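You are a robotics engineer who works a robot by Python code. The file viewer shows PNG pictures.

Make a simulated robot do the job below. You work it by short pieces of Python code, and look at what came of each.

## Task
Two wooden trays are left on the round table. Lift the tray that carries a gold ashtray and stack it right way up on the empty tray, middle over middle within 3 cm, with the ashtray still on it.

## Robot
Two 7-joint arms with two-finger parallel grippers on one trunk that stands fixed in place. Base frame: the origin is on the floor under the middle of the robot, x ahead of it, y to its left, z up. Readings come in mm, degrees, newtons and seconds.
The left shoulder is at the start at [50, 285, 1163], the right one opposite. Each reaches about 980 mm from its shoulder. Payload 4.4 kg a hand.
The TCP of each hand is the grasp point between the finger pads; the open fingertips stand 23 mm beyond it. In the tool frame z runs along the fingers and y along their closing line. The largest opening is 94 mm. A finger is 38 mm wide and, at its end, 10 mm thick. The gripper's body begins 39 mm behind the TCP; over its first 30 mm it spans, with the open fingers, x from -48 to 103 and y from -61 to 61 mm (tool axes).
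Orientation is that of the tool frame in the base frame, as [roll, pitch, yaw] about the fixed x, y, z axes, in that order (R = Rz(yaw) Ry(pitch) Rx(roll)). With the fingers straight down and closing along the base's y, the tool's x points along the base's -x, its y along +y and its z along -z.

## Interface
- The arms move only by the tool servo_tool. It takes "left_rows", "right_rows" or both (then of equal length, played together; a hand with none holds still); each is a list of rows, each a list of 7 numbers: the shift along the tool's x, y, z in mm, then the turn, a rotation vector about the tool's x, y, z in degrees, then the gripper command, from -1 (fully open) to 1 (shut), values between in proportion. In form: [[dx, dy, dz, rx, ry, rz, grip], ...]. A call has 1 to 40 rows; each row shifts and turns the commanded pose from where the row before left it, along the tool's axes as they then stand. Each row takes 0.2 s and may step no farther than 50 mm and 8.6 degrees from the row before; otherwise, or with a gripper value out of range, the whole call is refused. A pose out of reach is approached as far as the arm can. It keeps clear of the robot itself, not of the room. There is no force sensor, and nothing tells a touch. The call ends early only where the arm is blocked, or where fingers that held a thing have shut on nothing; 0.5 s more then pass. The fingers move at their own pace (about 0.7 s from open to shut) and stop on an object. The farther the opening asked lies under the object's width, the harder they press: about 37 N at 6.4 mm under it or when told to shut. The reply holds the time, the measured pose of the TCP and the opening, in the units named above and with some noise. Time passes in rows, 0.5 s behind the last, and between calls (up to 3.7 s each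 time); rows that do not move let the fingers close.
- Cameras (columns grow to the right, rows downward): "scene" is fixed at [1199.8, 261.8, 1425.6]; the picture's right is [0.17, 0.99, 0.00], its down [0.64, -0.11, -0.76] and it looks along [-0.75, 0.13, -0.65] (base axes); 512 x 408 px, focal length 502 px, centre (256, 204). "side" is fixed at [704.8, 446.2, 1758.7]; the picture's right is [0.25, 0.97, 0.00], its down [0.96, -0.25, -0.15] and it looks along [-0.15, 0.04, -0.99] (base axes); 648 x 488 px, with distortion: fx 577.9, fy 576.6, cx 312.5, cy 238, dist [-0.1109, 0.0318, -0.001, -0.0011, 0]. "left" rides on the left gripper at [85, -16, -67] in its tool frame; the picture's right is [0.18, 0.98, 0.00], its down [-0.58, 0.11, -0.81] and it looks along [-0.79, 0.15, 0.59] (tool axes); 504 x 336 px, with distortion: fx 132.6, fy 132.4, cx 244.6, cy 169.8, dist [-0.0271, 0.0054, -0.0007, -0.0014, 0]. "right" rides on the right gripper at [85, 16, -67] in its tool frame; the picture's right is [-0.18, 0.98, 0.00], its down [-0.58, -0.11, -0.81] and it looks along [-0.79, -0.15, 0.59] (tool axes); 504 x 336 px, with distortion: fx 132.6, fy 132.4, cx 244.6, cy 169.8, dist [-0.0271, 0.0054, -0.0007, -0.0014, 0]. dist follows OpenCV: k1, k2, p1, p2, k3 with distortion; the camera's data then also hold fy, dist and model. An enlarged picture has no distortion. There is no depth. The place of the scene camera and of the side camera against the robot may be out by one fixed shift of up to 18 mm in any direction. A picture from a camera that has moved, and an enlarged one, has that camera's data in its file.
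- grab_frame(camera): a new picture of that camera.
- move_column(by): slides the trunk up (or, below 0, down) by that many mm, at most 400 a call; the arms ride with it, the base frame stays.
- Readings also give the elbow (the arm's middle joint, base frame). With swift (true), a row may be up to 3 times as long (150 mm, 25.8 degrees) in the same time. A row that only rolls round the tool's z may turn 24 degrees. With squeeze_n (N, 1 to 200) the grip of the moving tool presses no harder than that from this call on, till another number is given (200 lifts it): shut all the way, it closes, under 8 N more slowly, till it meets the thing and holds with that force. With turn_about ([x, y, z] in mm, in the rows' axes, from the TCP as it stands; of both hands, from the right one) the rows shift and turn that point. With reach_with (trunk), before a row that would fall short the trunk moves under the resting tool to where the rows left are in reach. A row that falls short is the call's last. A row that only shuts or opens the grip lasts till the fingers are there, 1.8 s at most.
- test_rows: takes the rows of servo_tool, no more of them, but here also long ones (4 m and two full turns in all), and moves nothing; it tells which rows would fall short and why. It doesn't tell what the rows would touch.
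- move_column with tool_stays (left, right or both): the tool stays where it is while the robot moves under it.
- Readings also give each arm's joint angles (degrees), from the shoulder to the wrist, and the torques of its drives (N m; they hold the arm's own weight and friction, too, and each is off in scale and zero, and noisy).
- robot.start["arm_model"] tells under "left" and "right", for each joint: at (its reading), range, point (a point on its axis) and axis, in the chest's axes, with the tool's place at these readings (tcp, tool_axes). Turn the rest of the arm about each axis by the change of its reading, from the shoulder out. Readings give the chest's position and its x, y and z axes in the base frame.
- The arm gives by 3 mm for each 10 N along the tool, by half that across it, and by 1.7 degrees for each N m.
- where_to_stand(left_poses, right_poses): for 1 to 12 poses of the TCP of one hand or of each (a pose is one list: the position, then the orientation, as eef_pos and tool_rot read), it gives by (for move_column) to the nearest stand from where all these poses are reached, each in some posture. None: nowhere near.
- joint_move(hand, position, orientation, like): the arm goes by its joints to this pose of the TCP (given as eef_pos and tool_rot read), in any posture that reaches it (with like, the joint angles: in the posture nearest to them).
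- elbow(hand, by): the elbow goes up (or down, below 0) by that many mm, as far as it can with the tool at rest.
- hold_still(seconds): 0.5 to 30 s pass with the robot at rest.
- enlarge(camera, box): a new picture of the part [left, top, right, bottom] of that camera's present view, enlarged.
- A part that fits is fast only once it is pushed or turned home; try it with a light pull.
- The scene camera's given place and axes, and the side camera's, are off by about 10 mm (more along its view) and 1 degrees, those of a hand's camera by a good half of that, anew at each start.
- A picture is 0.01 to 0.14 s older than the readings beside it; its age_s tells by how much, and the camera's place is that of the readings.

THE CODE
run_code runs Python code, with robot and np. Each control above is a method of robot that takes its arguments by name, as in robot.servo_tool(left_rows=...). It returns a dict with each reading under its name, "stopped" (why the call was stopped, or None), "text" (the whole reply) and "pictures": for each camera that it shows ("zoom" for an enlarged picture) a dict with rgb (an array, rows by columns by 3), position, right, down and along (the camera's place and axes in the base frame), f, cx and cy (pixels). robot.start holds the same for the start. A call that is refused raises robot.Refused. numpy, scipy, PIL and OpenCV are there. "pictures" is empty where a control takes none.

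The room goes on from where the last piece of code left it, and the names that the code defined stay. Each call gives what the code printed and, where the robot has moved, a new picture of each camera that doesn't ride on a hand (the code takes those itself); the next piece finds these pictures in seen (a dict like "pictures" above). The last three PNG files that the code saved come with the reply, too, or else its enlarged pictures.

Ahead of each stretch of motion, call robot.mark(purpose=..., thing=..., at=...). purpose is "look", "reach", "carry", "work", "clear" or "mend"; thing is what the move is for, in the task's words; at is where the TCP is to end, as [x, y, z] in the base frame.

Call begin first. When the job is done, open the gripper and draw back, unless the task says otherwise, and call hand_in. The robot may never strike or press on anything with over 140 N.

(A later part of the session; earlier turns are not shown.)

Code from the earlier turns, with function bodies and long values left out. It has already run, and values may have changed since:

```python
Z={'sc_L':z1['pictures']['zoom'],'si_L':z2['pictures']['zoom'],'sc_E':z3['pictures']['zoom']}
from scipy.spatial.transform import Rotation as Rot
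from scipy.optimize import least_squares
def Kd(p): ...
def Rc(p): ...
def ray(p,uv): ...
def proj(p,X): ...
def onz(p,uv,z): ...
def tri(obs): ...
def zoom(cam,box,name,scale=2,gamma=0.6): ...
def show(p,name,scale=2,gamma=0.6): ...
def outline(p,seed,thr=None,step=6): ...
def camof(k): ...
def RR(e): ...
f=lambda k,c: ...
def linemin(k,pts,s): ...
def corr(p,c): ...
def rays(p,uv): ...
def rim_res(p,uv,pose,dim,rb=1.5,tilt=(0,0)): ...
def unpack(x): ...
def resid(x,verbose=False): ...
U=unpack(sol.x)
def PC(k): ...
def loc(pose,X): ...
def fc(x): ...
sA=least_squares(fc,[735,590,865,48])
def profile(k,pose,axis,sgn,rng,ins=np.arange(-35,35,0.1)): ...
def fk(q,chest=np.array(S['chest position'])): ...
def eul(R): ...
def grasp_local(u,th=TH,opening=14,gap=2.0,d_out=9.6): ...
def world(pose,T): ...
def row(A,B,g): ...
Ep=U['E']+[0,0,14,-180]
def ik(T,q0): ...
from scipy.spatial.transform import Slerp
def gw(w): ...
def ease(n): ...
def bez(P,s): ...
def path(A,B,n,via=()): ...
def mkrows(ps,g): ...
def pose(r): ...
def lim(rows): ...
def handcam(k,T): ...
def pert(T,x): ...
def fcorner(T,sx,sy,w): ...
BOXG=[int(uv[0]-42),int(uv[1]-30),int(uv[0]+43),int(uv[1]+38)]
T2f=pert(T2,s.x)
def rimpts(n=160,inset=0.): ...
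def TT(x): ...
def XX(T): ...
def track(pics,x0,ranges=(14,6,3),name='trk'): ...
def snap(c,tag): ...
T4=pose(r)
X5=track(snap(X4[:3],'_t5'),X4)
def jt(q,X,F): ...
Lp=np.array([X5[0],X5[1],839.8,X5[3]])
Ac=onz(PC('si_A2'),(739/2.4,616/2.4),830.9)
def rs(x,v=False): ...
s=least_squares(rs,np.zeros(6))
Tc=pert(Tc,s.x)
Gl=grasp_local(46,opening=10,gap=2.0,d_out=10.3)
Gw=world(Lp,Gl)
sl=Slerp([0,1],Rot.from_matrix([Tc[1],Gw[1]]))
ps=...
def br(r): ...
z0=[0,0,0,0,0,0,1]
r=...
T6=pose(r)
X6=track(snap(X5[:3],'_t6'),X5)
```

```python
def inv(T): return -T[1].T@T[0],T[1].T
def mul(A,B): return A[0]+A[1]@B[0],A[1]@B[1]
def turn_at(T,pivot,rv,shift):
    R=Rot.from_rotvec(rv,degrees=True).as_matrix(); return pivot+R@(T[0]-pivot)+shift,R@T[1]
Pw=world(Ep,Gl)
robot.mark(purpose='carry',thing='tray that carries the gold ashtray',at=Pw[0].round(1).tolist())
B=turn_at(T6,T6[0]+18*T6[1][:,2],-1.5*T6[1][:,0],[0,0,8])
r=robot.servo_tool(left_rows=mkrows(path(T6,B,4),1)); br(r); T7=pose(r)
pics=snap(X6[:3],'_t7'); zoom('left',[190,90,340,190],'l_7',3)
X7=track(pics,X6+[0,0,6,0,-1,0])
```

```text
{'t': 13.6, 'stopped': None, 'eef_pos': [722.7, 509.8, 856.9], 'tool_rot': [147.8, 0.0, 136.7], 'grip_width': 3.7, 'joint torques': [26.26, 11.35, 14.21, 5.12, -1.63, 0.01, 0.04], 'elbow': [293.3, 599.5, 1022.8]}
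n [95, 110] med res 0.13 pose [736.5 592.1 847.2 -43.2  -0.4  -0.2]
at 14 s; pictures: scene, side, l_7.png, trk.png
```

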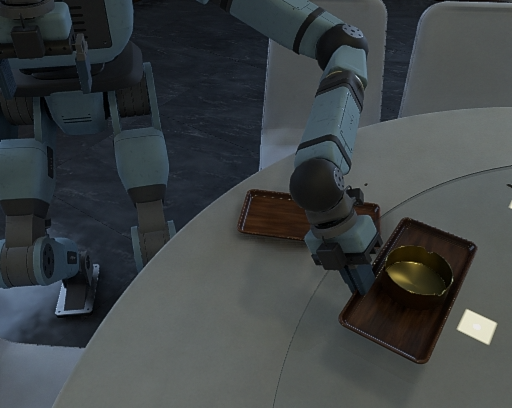

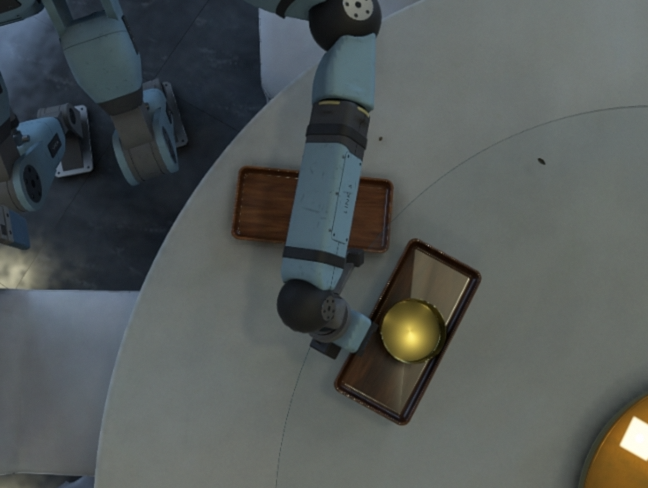

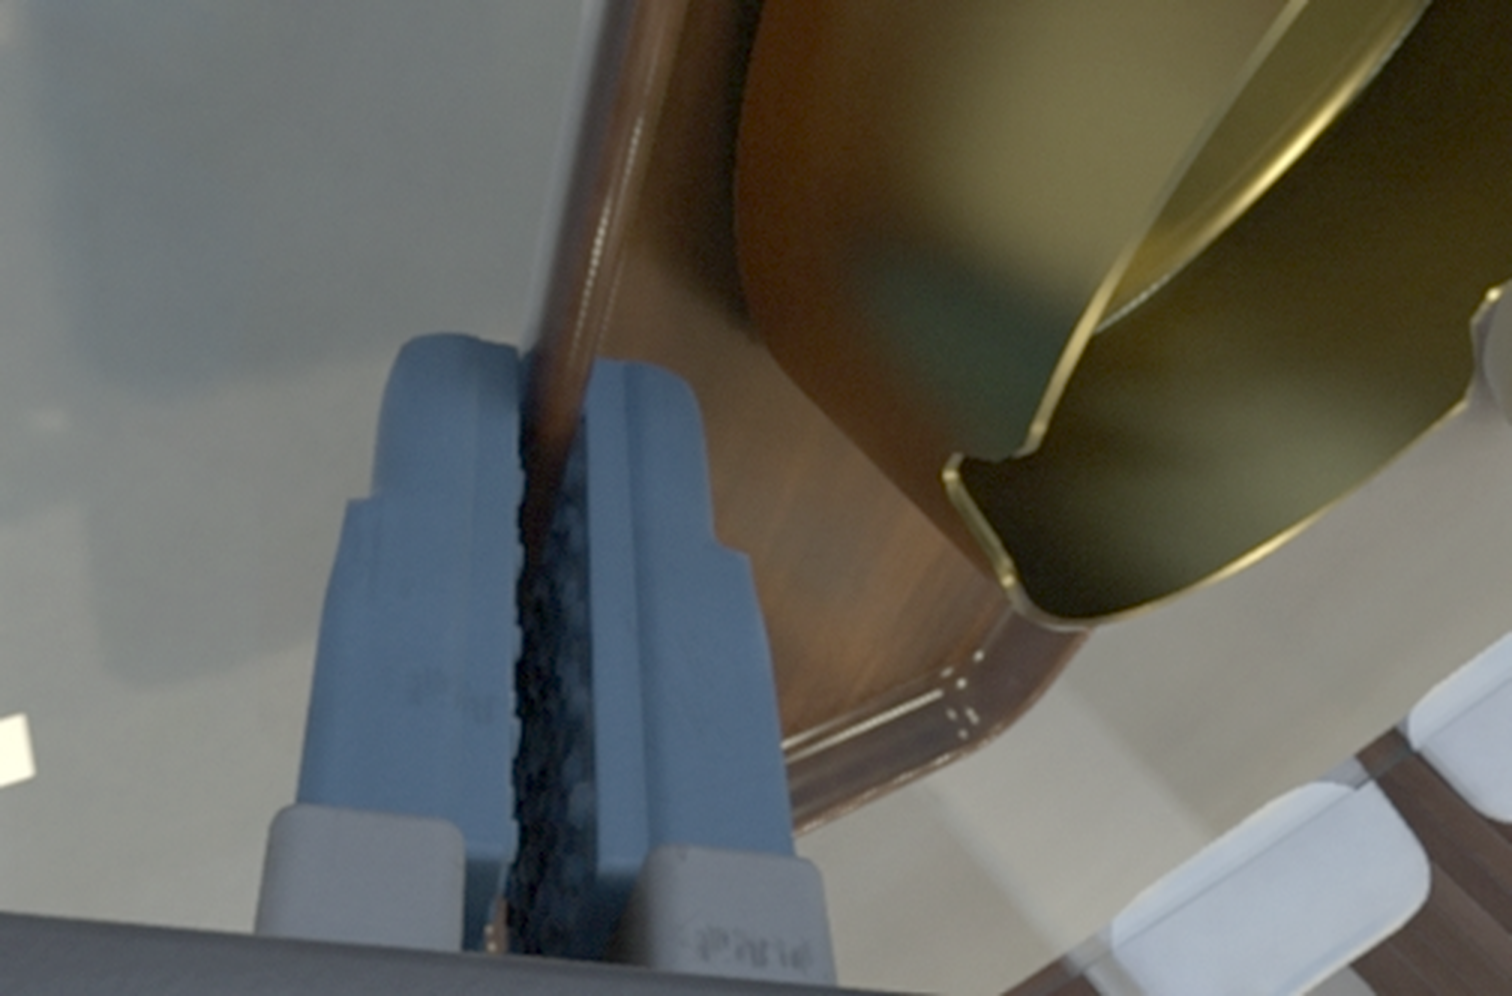

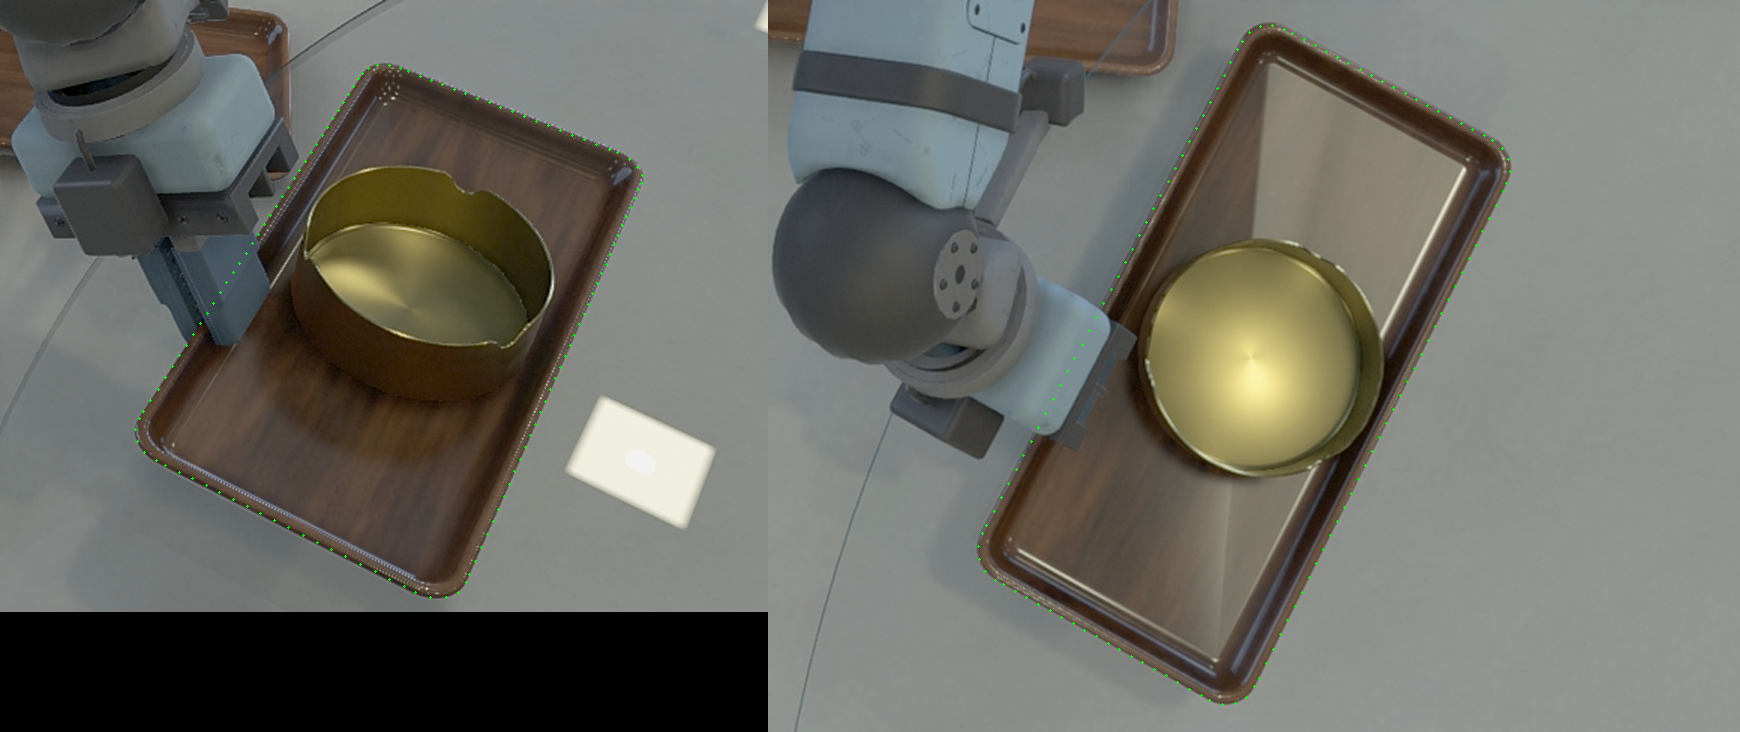

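```python
r=robot.hold_still(seconds=0.8); br(r)
X7b=track(snap(X7[:3],'_t7b'),X7)
def glassclear(X):
    t,R=TT(X); P=rimpts()[0]@R.T+t; d=np.linalg.norm(P[:,:2]-U['G'][:2],axis=1)-U['G'][3]; return round(d.min(),1),round(P[d.argmin(),2],1)
rad=np.array([-0.82,-0.573,0]); XE=np.r_[U['E']-[0,0,0,180],0,0]
Xo=XE.copy(); Xo[:3]+=36*rad; Xo[2]=848; print(glassclear(XE),glassclear(Xo))
if abs(X7b[4]-X7[4])<0.35 and abs(X7b[5]-X7[5])<0.3 and 3<r['left_grip_width']<4.6:
    T7=pose(r); H=mul(inv(TT(X7b)),T7); print(H[0],eul(H[1]))
    a,b=X7b[:3],Xo[:3]
    tp=path(TT(X7b),TT(Xo),22,via=[a+0.08*(b-a)+[0,0,22],b+0.08*(a-b)+[0,0,24]])
    rows=mkrows([mul(T,H) for T in tp],1); print(lim(rows))
    tr=robot.test_rows(left_rows=rows)['text']; print(tr)
    if 'every row' in tr:
        r=robot.servo_tool(left_rows=rows); br(r); print(r['left_joint angles']); T8=pose(r)
        X8=track(snap(Xo[:3],'_t8'),Xo,ranges=(8,5,3)); print(glassclear(X8))
```

```text
{'t': 14.4, 'stopped': None, 'eef_pos': [722.8, 509.7, 856.8], 'tool_rot': [147.8, 0.0, 136.7], 'grip_width': 3.7, 'joint torques': [25.71, 11.41, 14.19, 5.0, -1.56, 0.09, -0.02], 'elbow': [293.3, 599.5, 1022.8]}
n [94, 111] med res 0.09 pose [736.6 592.  847.2 -43.3  -0.4  -0.2]
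(np.float64(-25.0), np.float64(779.0)) (np.float64(11.0), np.float64(848.0))
[ 46.4 -69.4   8.9] [147.4  -0.2 180. ]
(np.float64(30.91841142516399), np.float64(4.555133782583298))
every row is in reach
{'t': 19.0, 'stopped': None, 'eef_pos': [384.5, 457.9, 859.5], 'tool_rot': [147.5, -0.5, 70.0], 'grip_width': 4.0, 'joint torques': [6.91, 20.91, 11.55, 4.64, -0.89, 0.56, -0.02], 'elbow': [30.3, 703.5, 1196.3]}
[36.8, 97.7, -71.7, 133.1, 46.8, -32.5, -52.3]
n [53, 65] med res 0.19 pose [ 469.3  476.6  848.9 -110.1    0.1    0.6]
(np.float64(9.4), np.float64(850.4))
at 19 s; pictures: scene, side, trk.png
```

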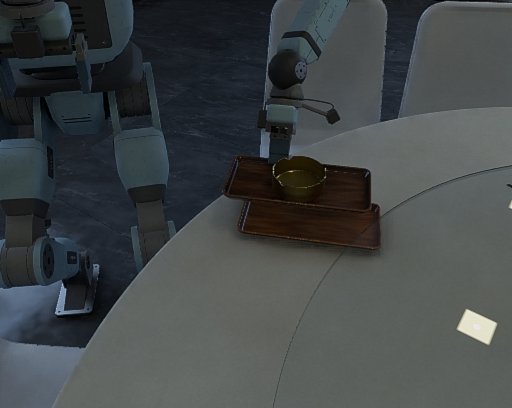

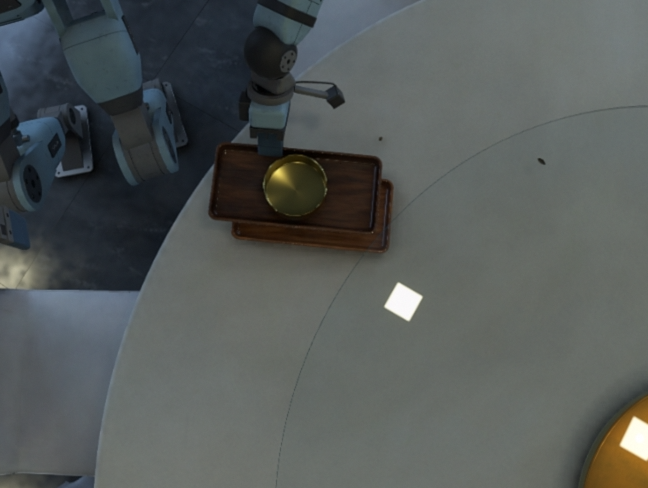

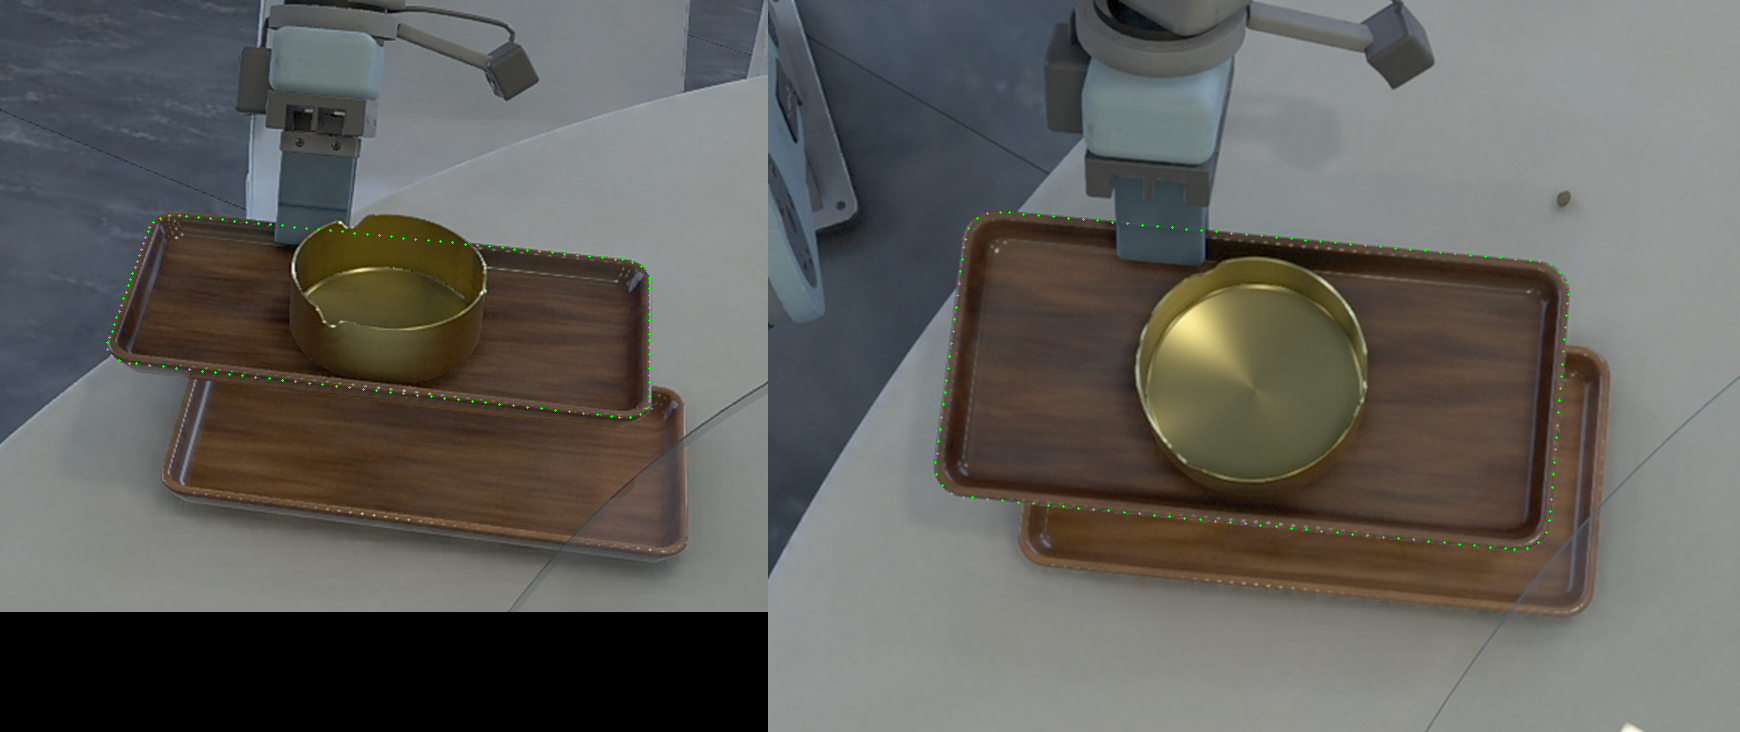

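```python
H=mul(inv(TT(X8)),T8)
Xt=XE.copy(); Xt[2]=802; Xt[4]=-0.6
ez=np.r_[ease(7),np.ones(5)]; eh=np.r_[np.zeros(5),ease(7)]
Xs=[X8+(Xt-X8)*np.array([h,h,z,z,z,z]) for h,z in zip(eh,ez)]
print([tuple(map(float,glassclear(x))) for x in Xs])
rows=mkrows([mul(TT(x),H) for x in Xs],1)
r=robot.servo_tool(left_rows=rows); br(r); T9=pose(r)
pics=snap(Xt[:3],'_t9')
zoom('scene',[315,180,400,248],'sc_9c',3)
Z['l_9']=robot.grab_frame(camera='left')['pictures']['left']; show(Z['l_9'],'l_9',3)
X9=track(pics,Xt,ranges=(4,3,2))
```

```text
[(9.4, 850.4), (9.4, 847.6), (9.4, 840.6), (9.3, 831.1), (9.3, 820.6), (9.3, 811.1), (7.4, 804.1), (2.5, 801.4), (-4.2, 801.4), (-11.5, 801.4), (-18.2, 801.4), (-23.1, 801.4), (-25.0, 801.4)]
{'t': 21.6, 'stopped': None, 'eef_pos': [411.5, 480.6, 811.4], 'tool_rot': [148.1, 0.2, 69.5], 'grip_width': 4.0, 'joint torques': [9.11, 22.46, 11.78, 4.76, -0.84, 0.7, 0.03], 'elbow': [56.0, 705.7, 1167.0]}
n [74, 92] med res 0.17 pose [ 496.3  497.9  800.7 -110.5   -1.4   -0.6]
at 22 s; pictures: scene, side, sc_9c.png, l_9.png, trk.png
```

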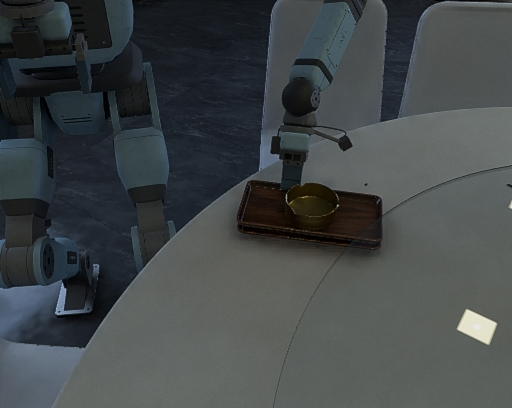

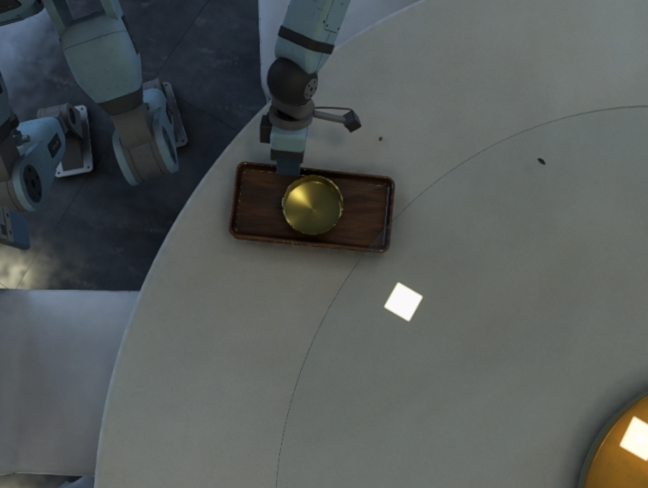

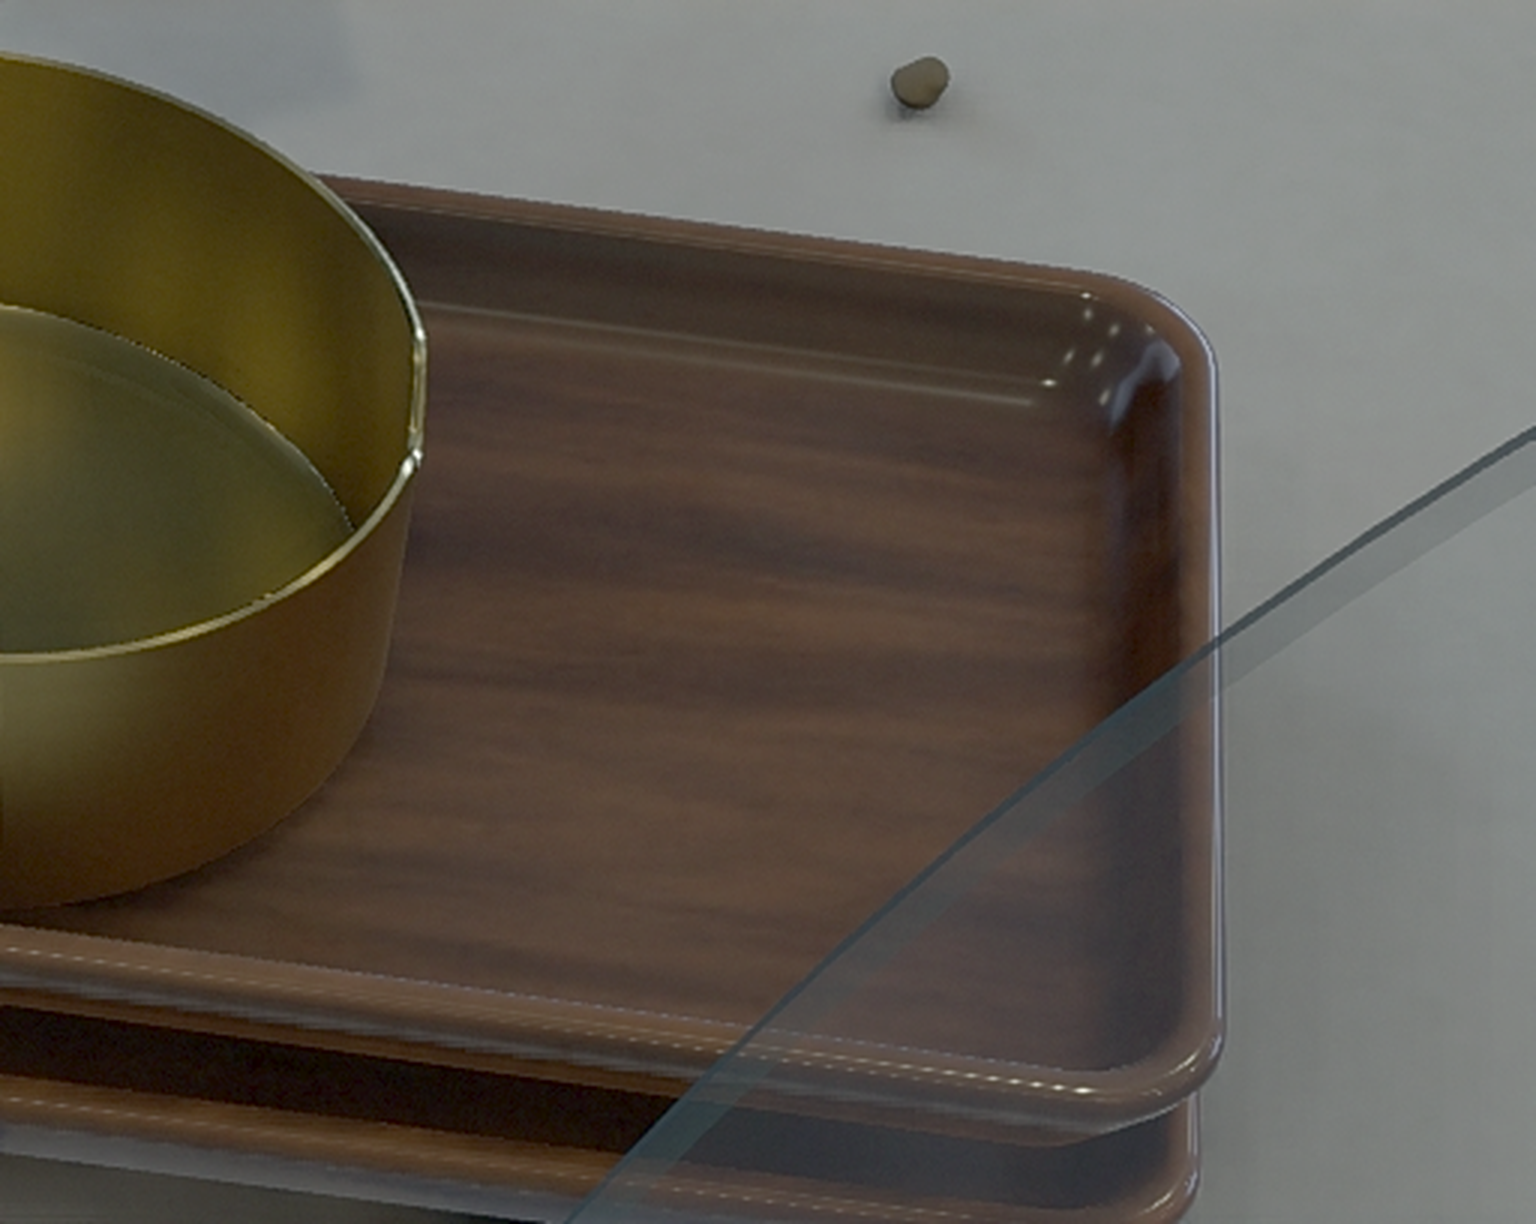

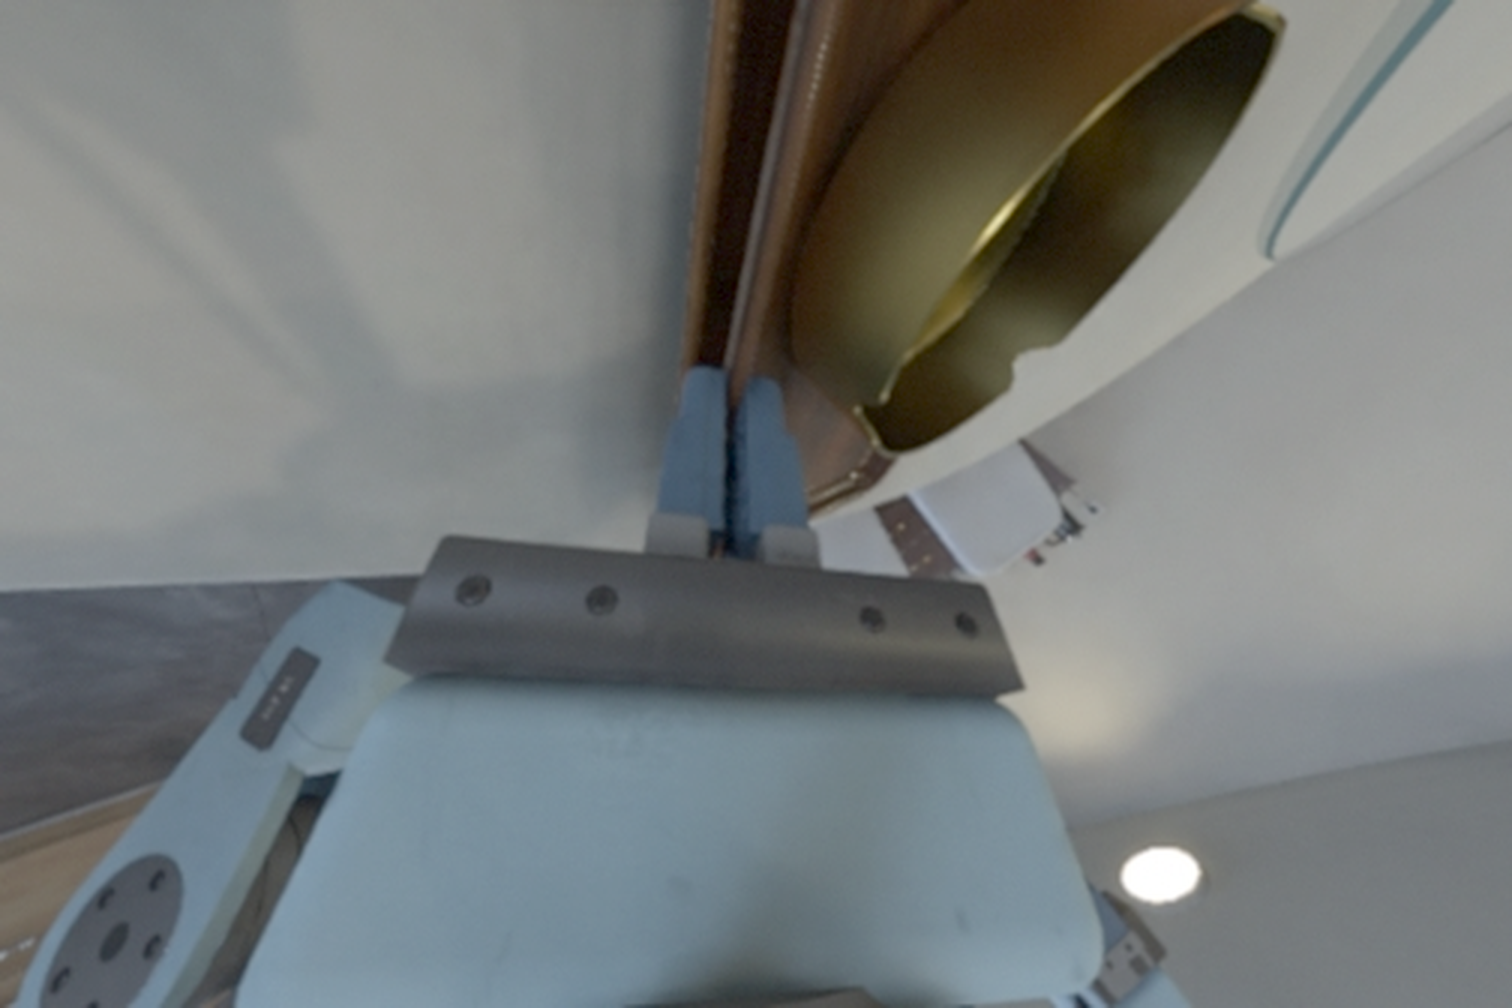

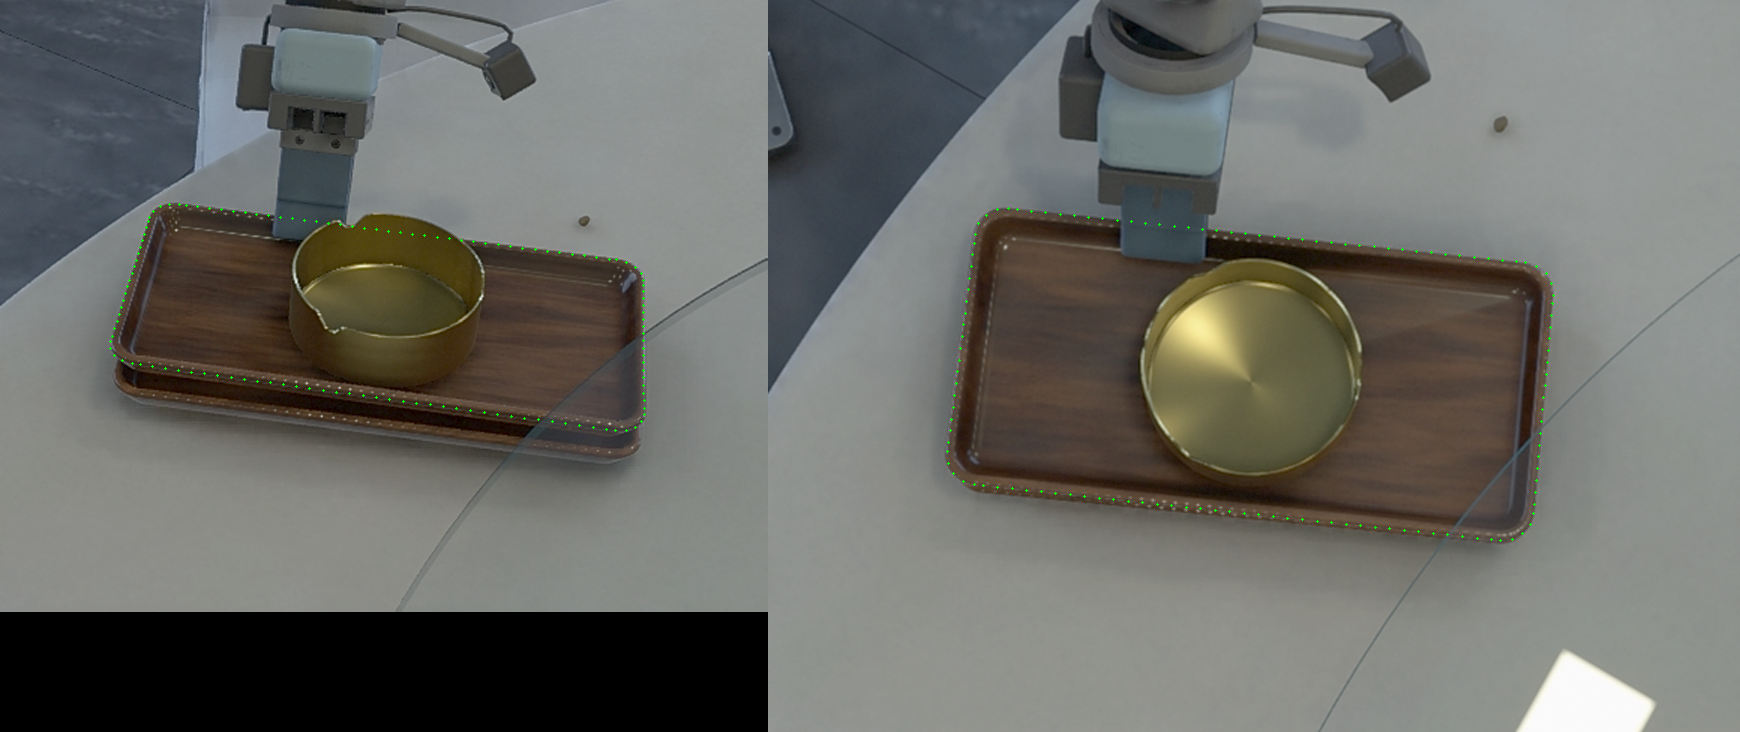

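```python
H=mul(inv(TT(X9)),T9)
Xt=XE.copy(); Xt[2]=790.2; Xt[4]=-2.4; Xt[5]=-0.15
rows=mkrows([mul(T,H) for T in path(TT(X9),TT(Xt),5)],1)
r=robot.servo_tool(left_rows=rows); br(r); T10=pose(r)
pics=snap(Xt[:3],'_t10')
zoom('scene',[228,160,392,270],'sc_10c',3)
zoom('left',[180,60,330,160],'l_10',3)
X10=track(pics,Xt,ranges=(3,2))
print(np.round(jt(r['left_joint angles'],X10[:3],[0,0,1]),3).tolist())
```

```text
{'t': 22.9, 'stopped': None, 'eef_pos': [411.2, 480.9, 803.7], 'tool_rot': [149.1, -0.2, 69.9], 'grip_width': 4.0, 'joint torques': [8.33, 22.69, 10.93, 4.52, -0.67, 0.37, 0.24], 'elbow': [59.7, 702.9, 1156.9]}
n [73, 80] med res 0.12 pose [ 495.   499.4  791.9 -110.1   -1.8   -0.2]
[0.445, 0.177, 0.448, 0.124, -0.08, 0.108, -0.023]
at 23 s; pictures: scene, side, sc_10c.png, l_10.png, trk.png
```

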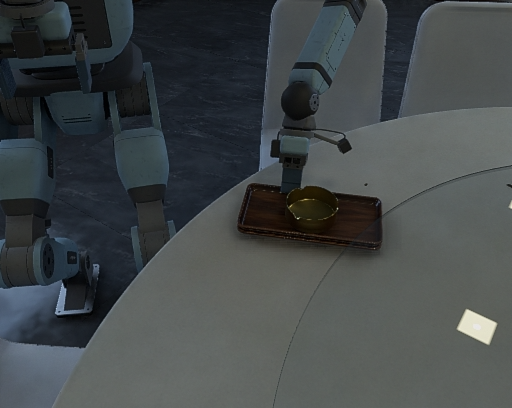

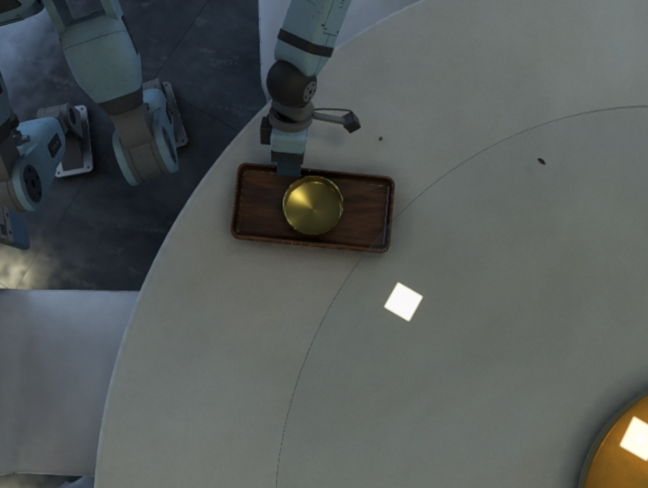

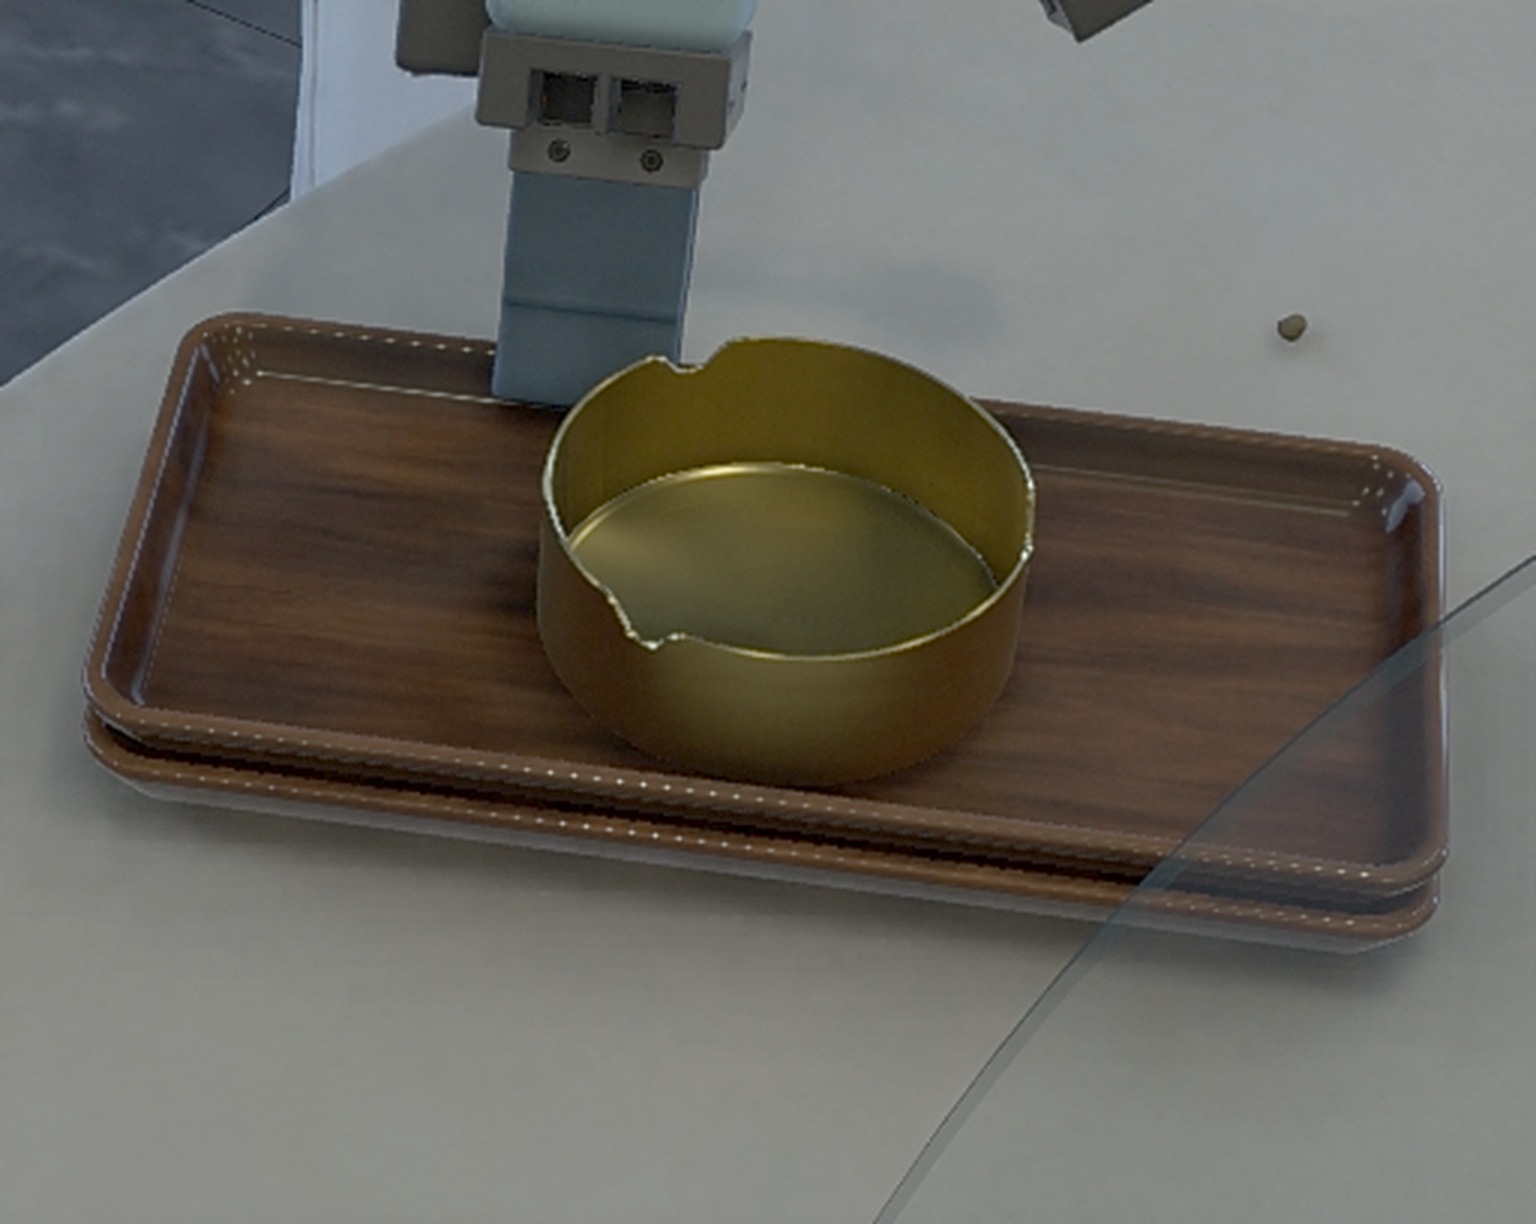

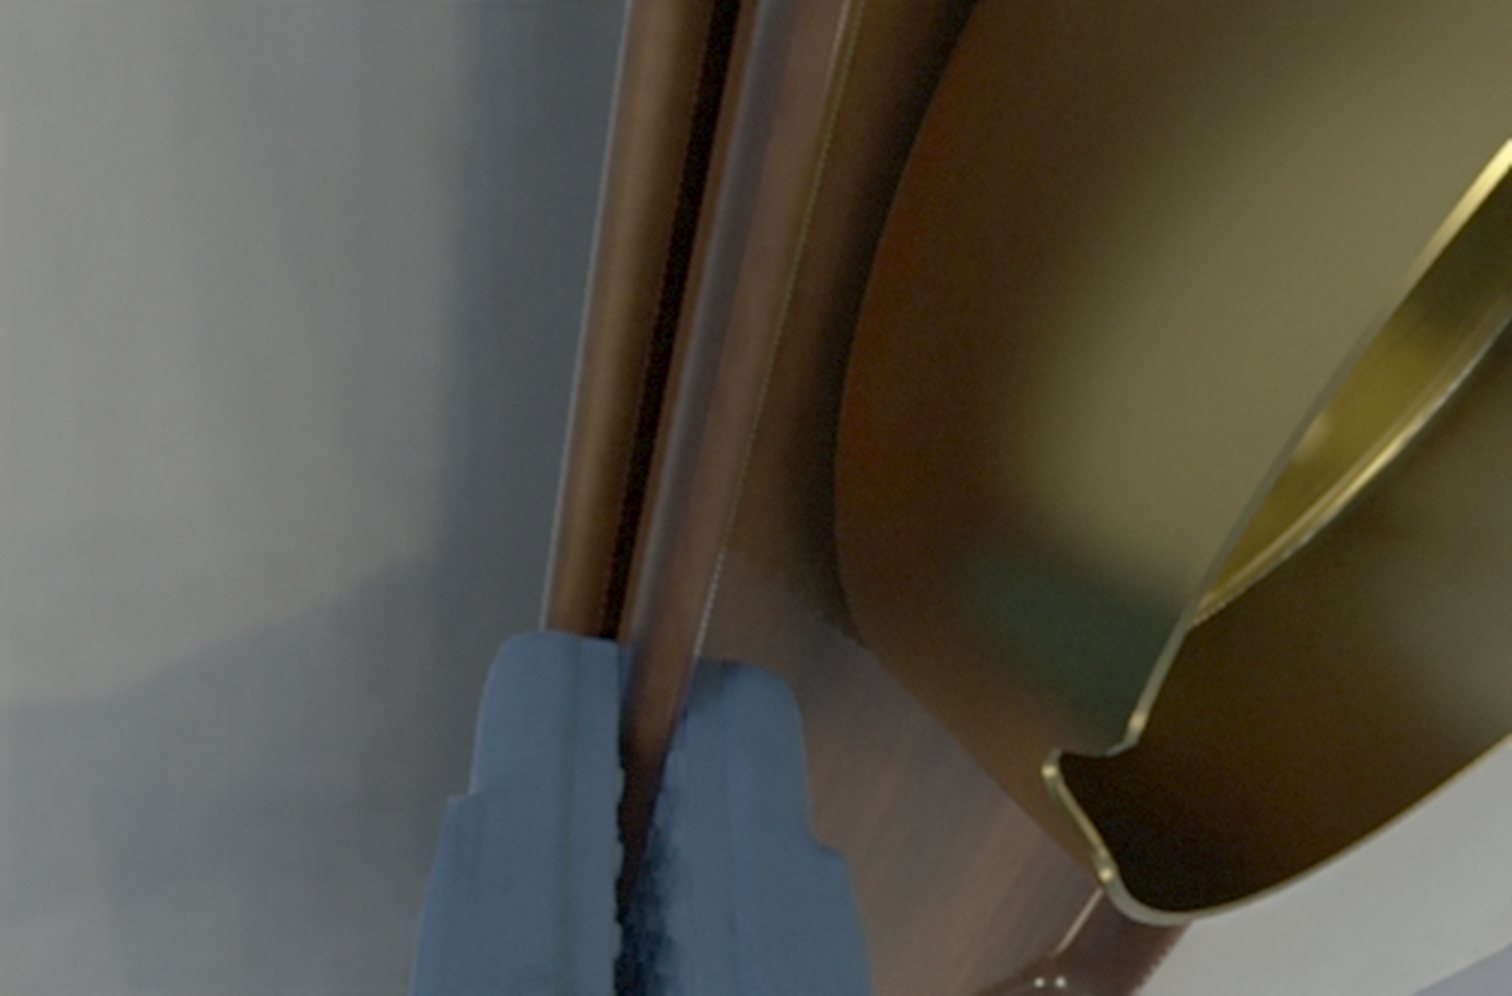

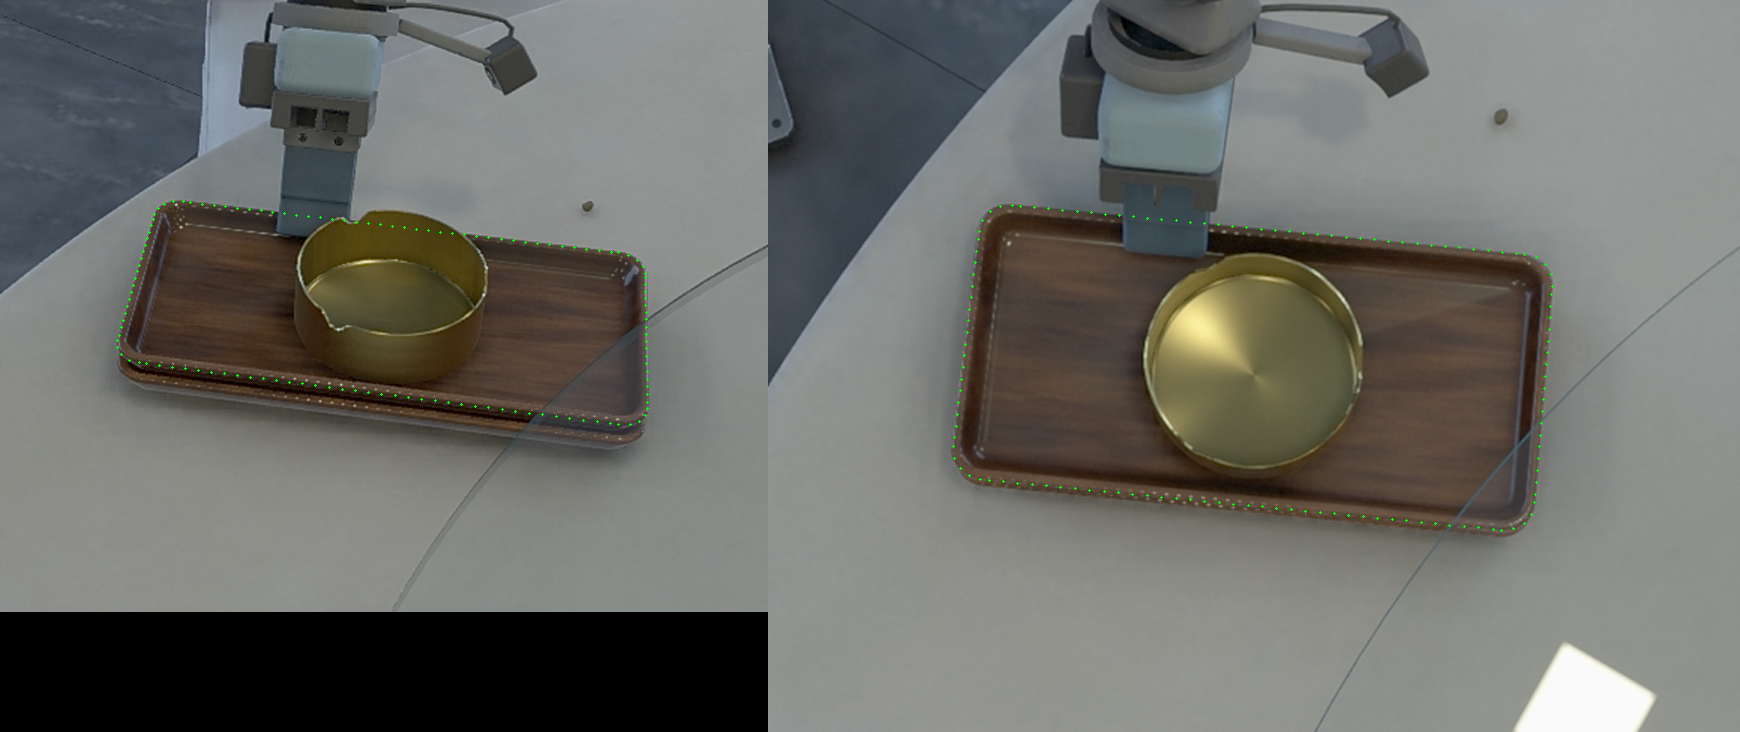

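```python
zt=T10[1][:,2]
End=(T10[0]-60*zt+[0,0,100],T10[1])
robot.mark(purpose='clear',thing='tray that carries the gold ashtray',at=End[0].round(1).tolist())
r=robot.servo_tool(left_rows=[[0,0,0,0,0,0,gw(12)]]*3); br(r)
if r['left_grip_width']>10.5:
    ps=path(T10,End,11,via=[T10[0]-45*zt,T10[0]-65*zt])
    g=[gw(12) if p[0][2]-T10[0][2]<50 else -1 for p in ps[1:]]
    print([ (T10[1].T@(p[0]-T10[0])).round(1).tolist() for p in ps[1:5]])
    r=robot.servo_tool(left_rows=mkrows(ps,g)); br(r)
pics=snap(Xt[:3],'_t11')
zoom('scene',[228,160,392,270],'sc_11c',3)
Z['l_11']=robot.grab_frame(camera='left')['pictures']['left']; show(Z['l_11'],'l_11',3)
X11=track(pics,XE+[0,0,10,0,0,0],ranges=(4,3,2)); print(X11-XE)
```

```text
{'t': 24.0, 'stopped': None, 'eef_pos': [411.2, 480.9, 803.7], 'tool_rot': [149.1, -0.2, 69.9], 'grip_width': 12.1, 'joint torques': [7.5, 22.62, 10.4, 4.19, -0.4, 0.38, 0.07], 'elbow': [59.7, 702.9, 1156.9]}
[[0.0, 0.0, -3.1], [0.0, 0.0, -11.3], [0.0, 0.3, -22.7], [0.0, 1.4, -36.1]]
{'t': 26.7, 'stopped': None, 'eef_pos': [384.1, 491.9, 956.8], 'tool_rot': [149.1, -0.3, 70.0], 'grip_width': 94.0, 'joint torques': [4.4, 19.1, 10.31, 0.6, -0.44, 0.43, 0.12], 'elbow': [-22.3, 689.2, 1253.0]}
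n [78, 90] med res 0.15 pose [ 494.9  499.4  791.6 -110.1   -2.2   -0.3]
[-0.8  0.6 12.7  0.2 -2.2 -0.3]
at 27 s; pictures: scene, side, sc_11c.png, l_11.png, trk.png
```

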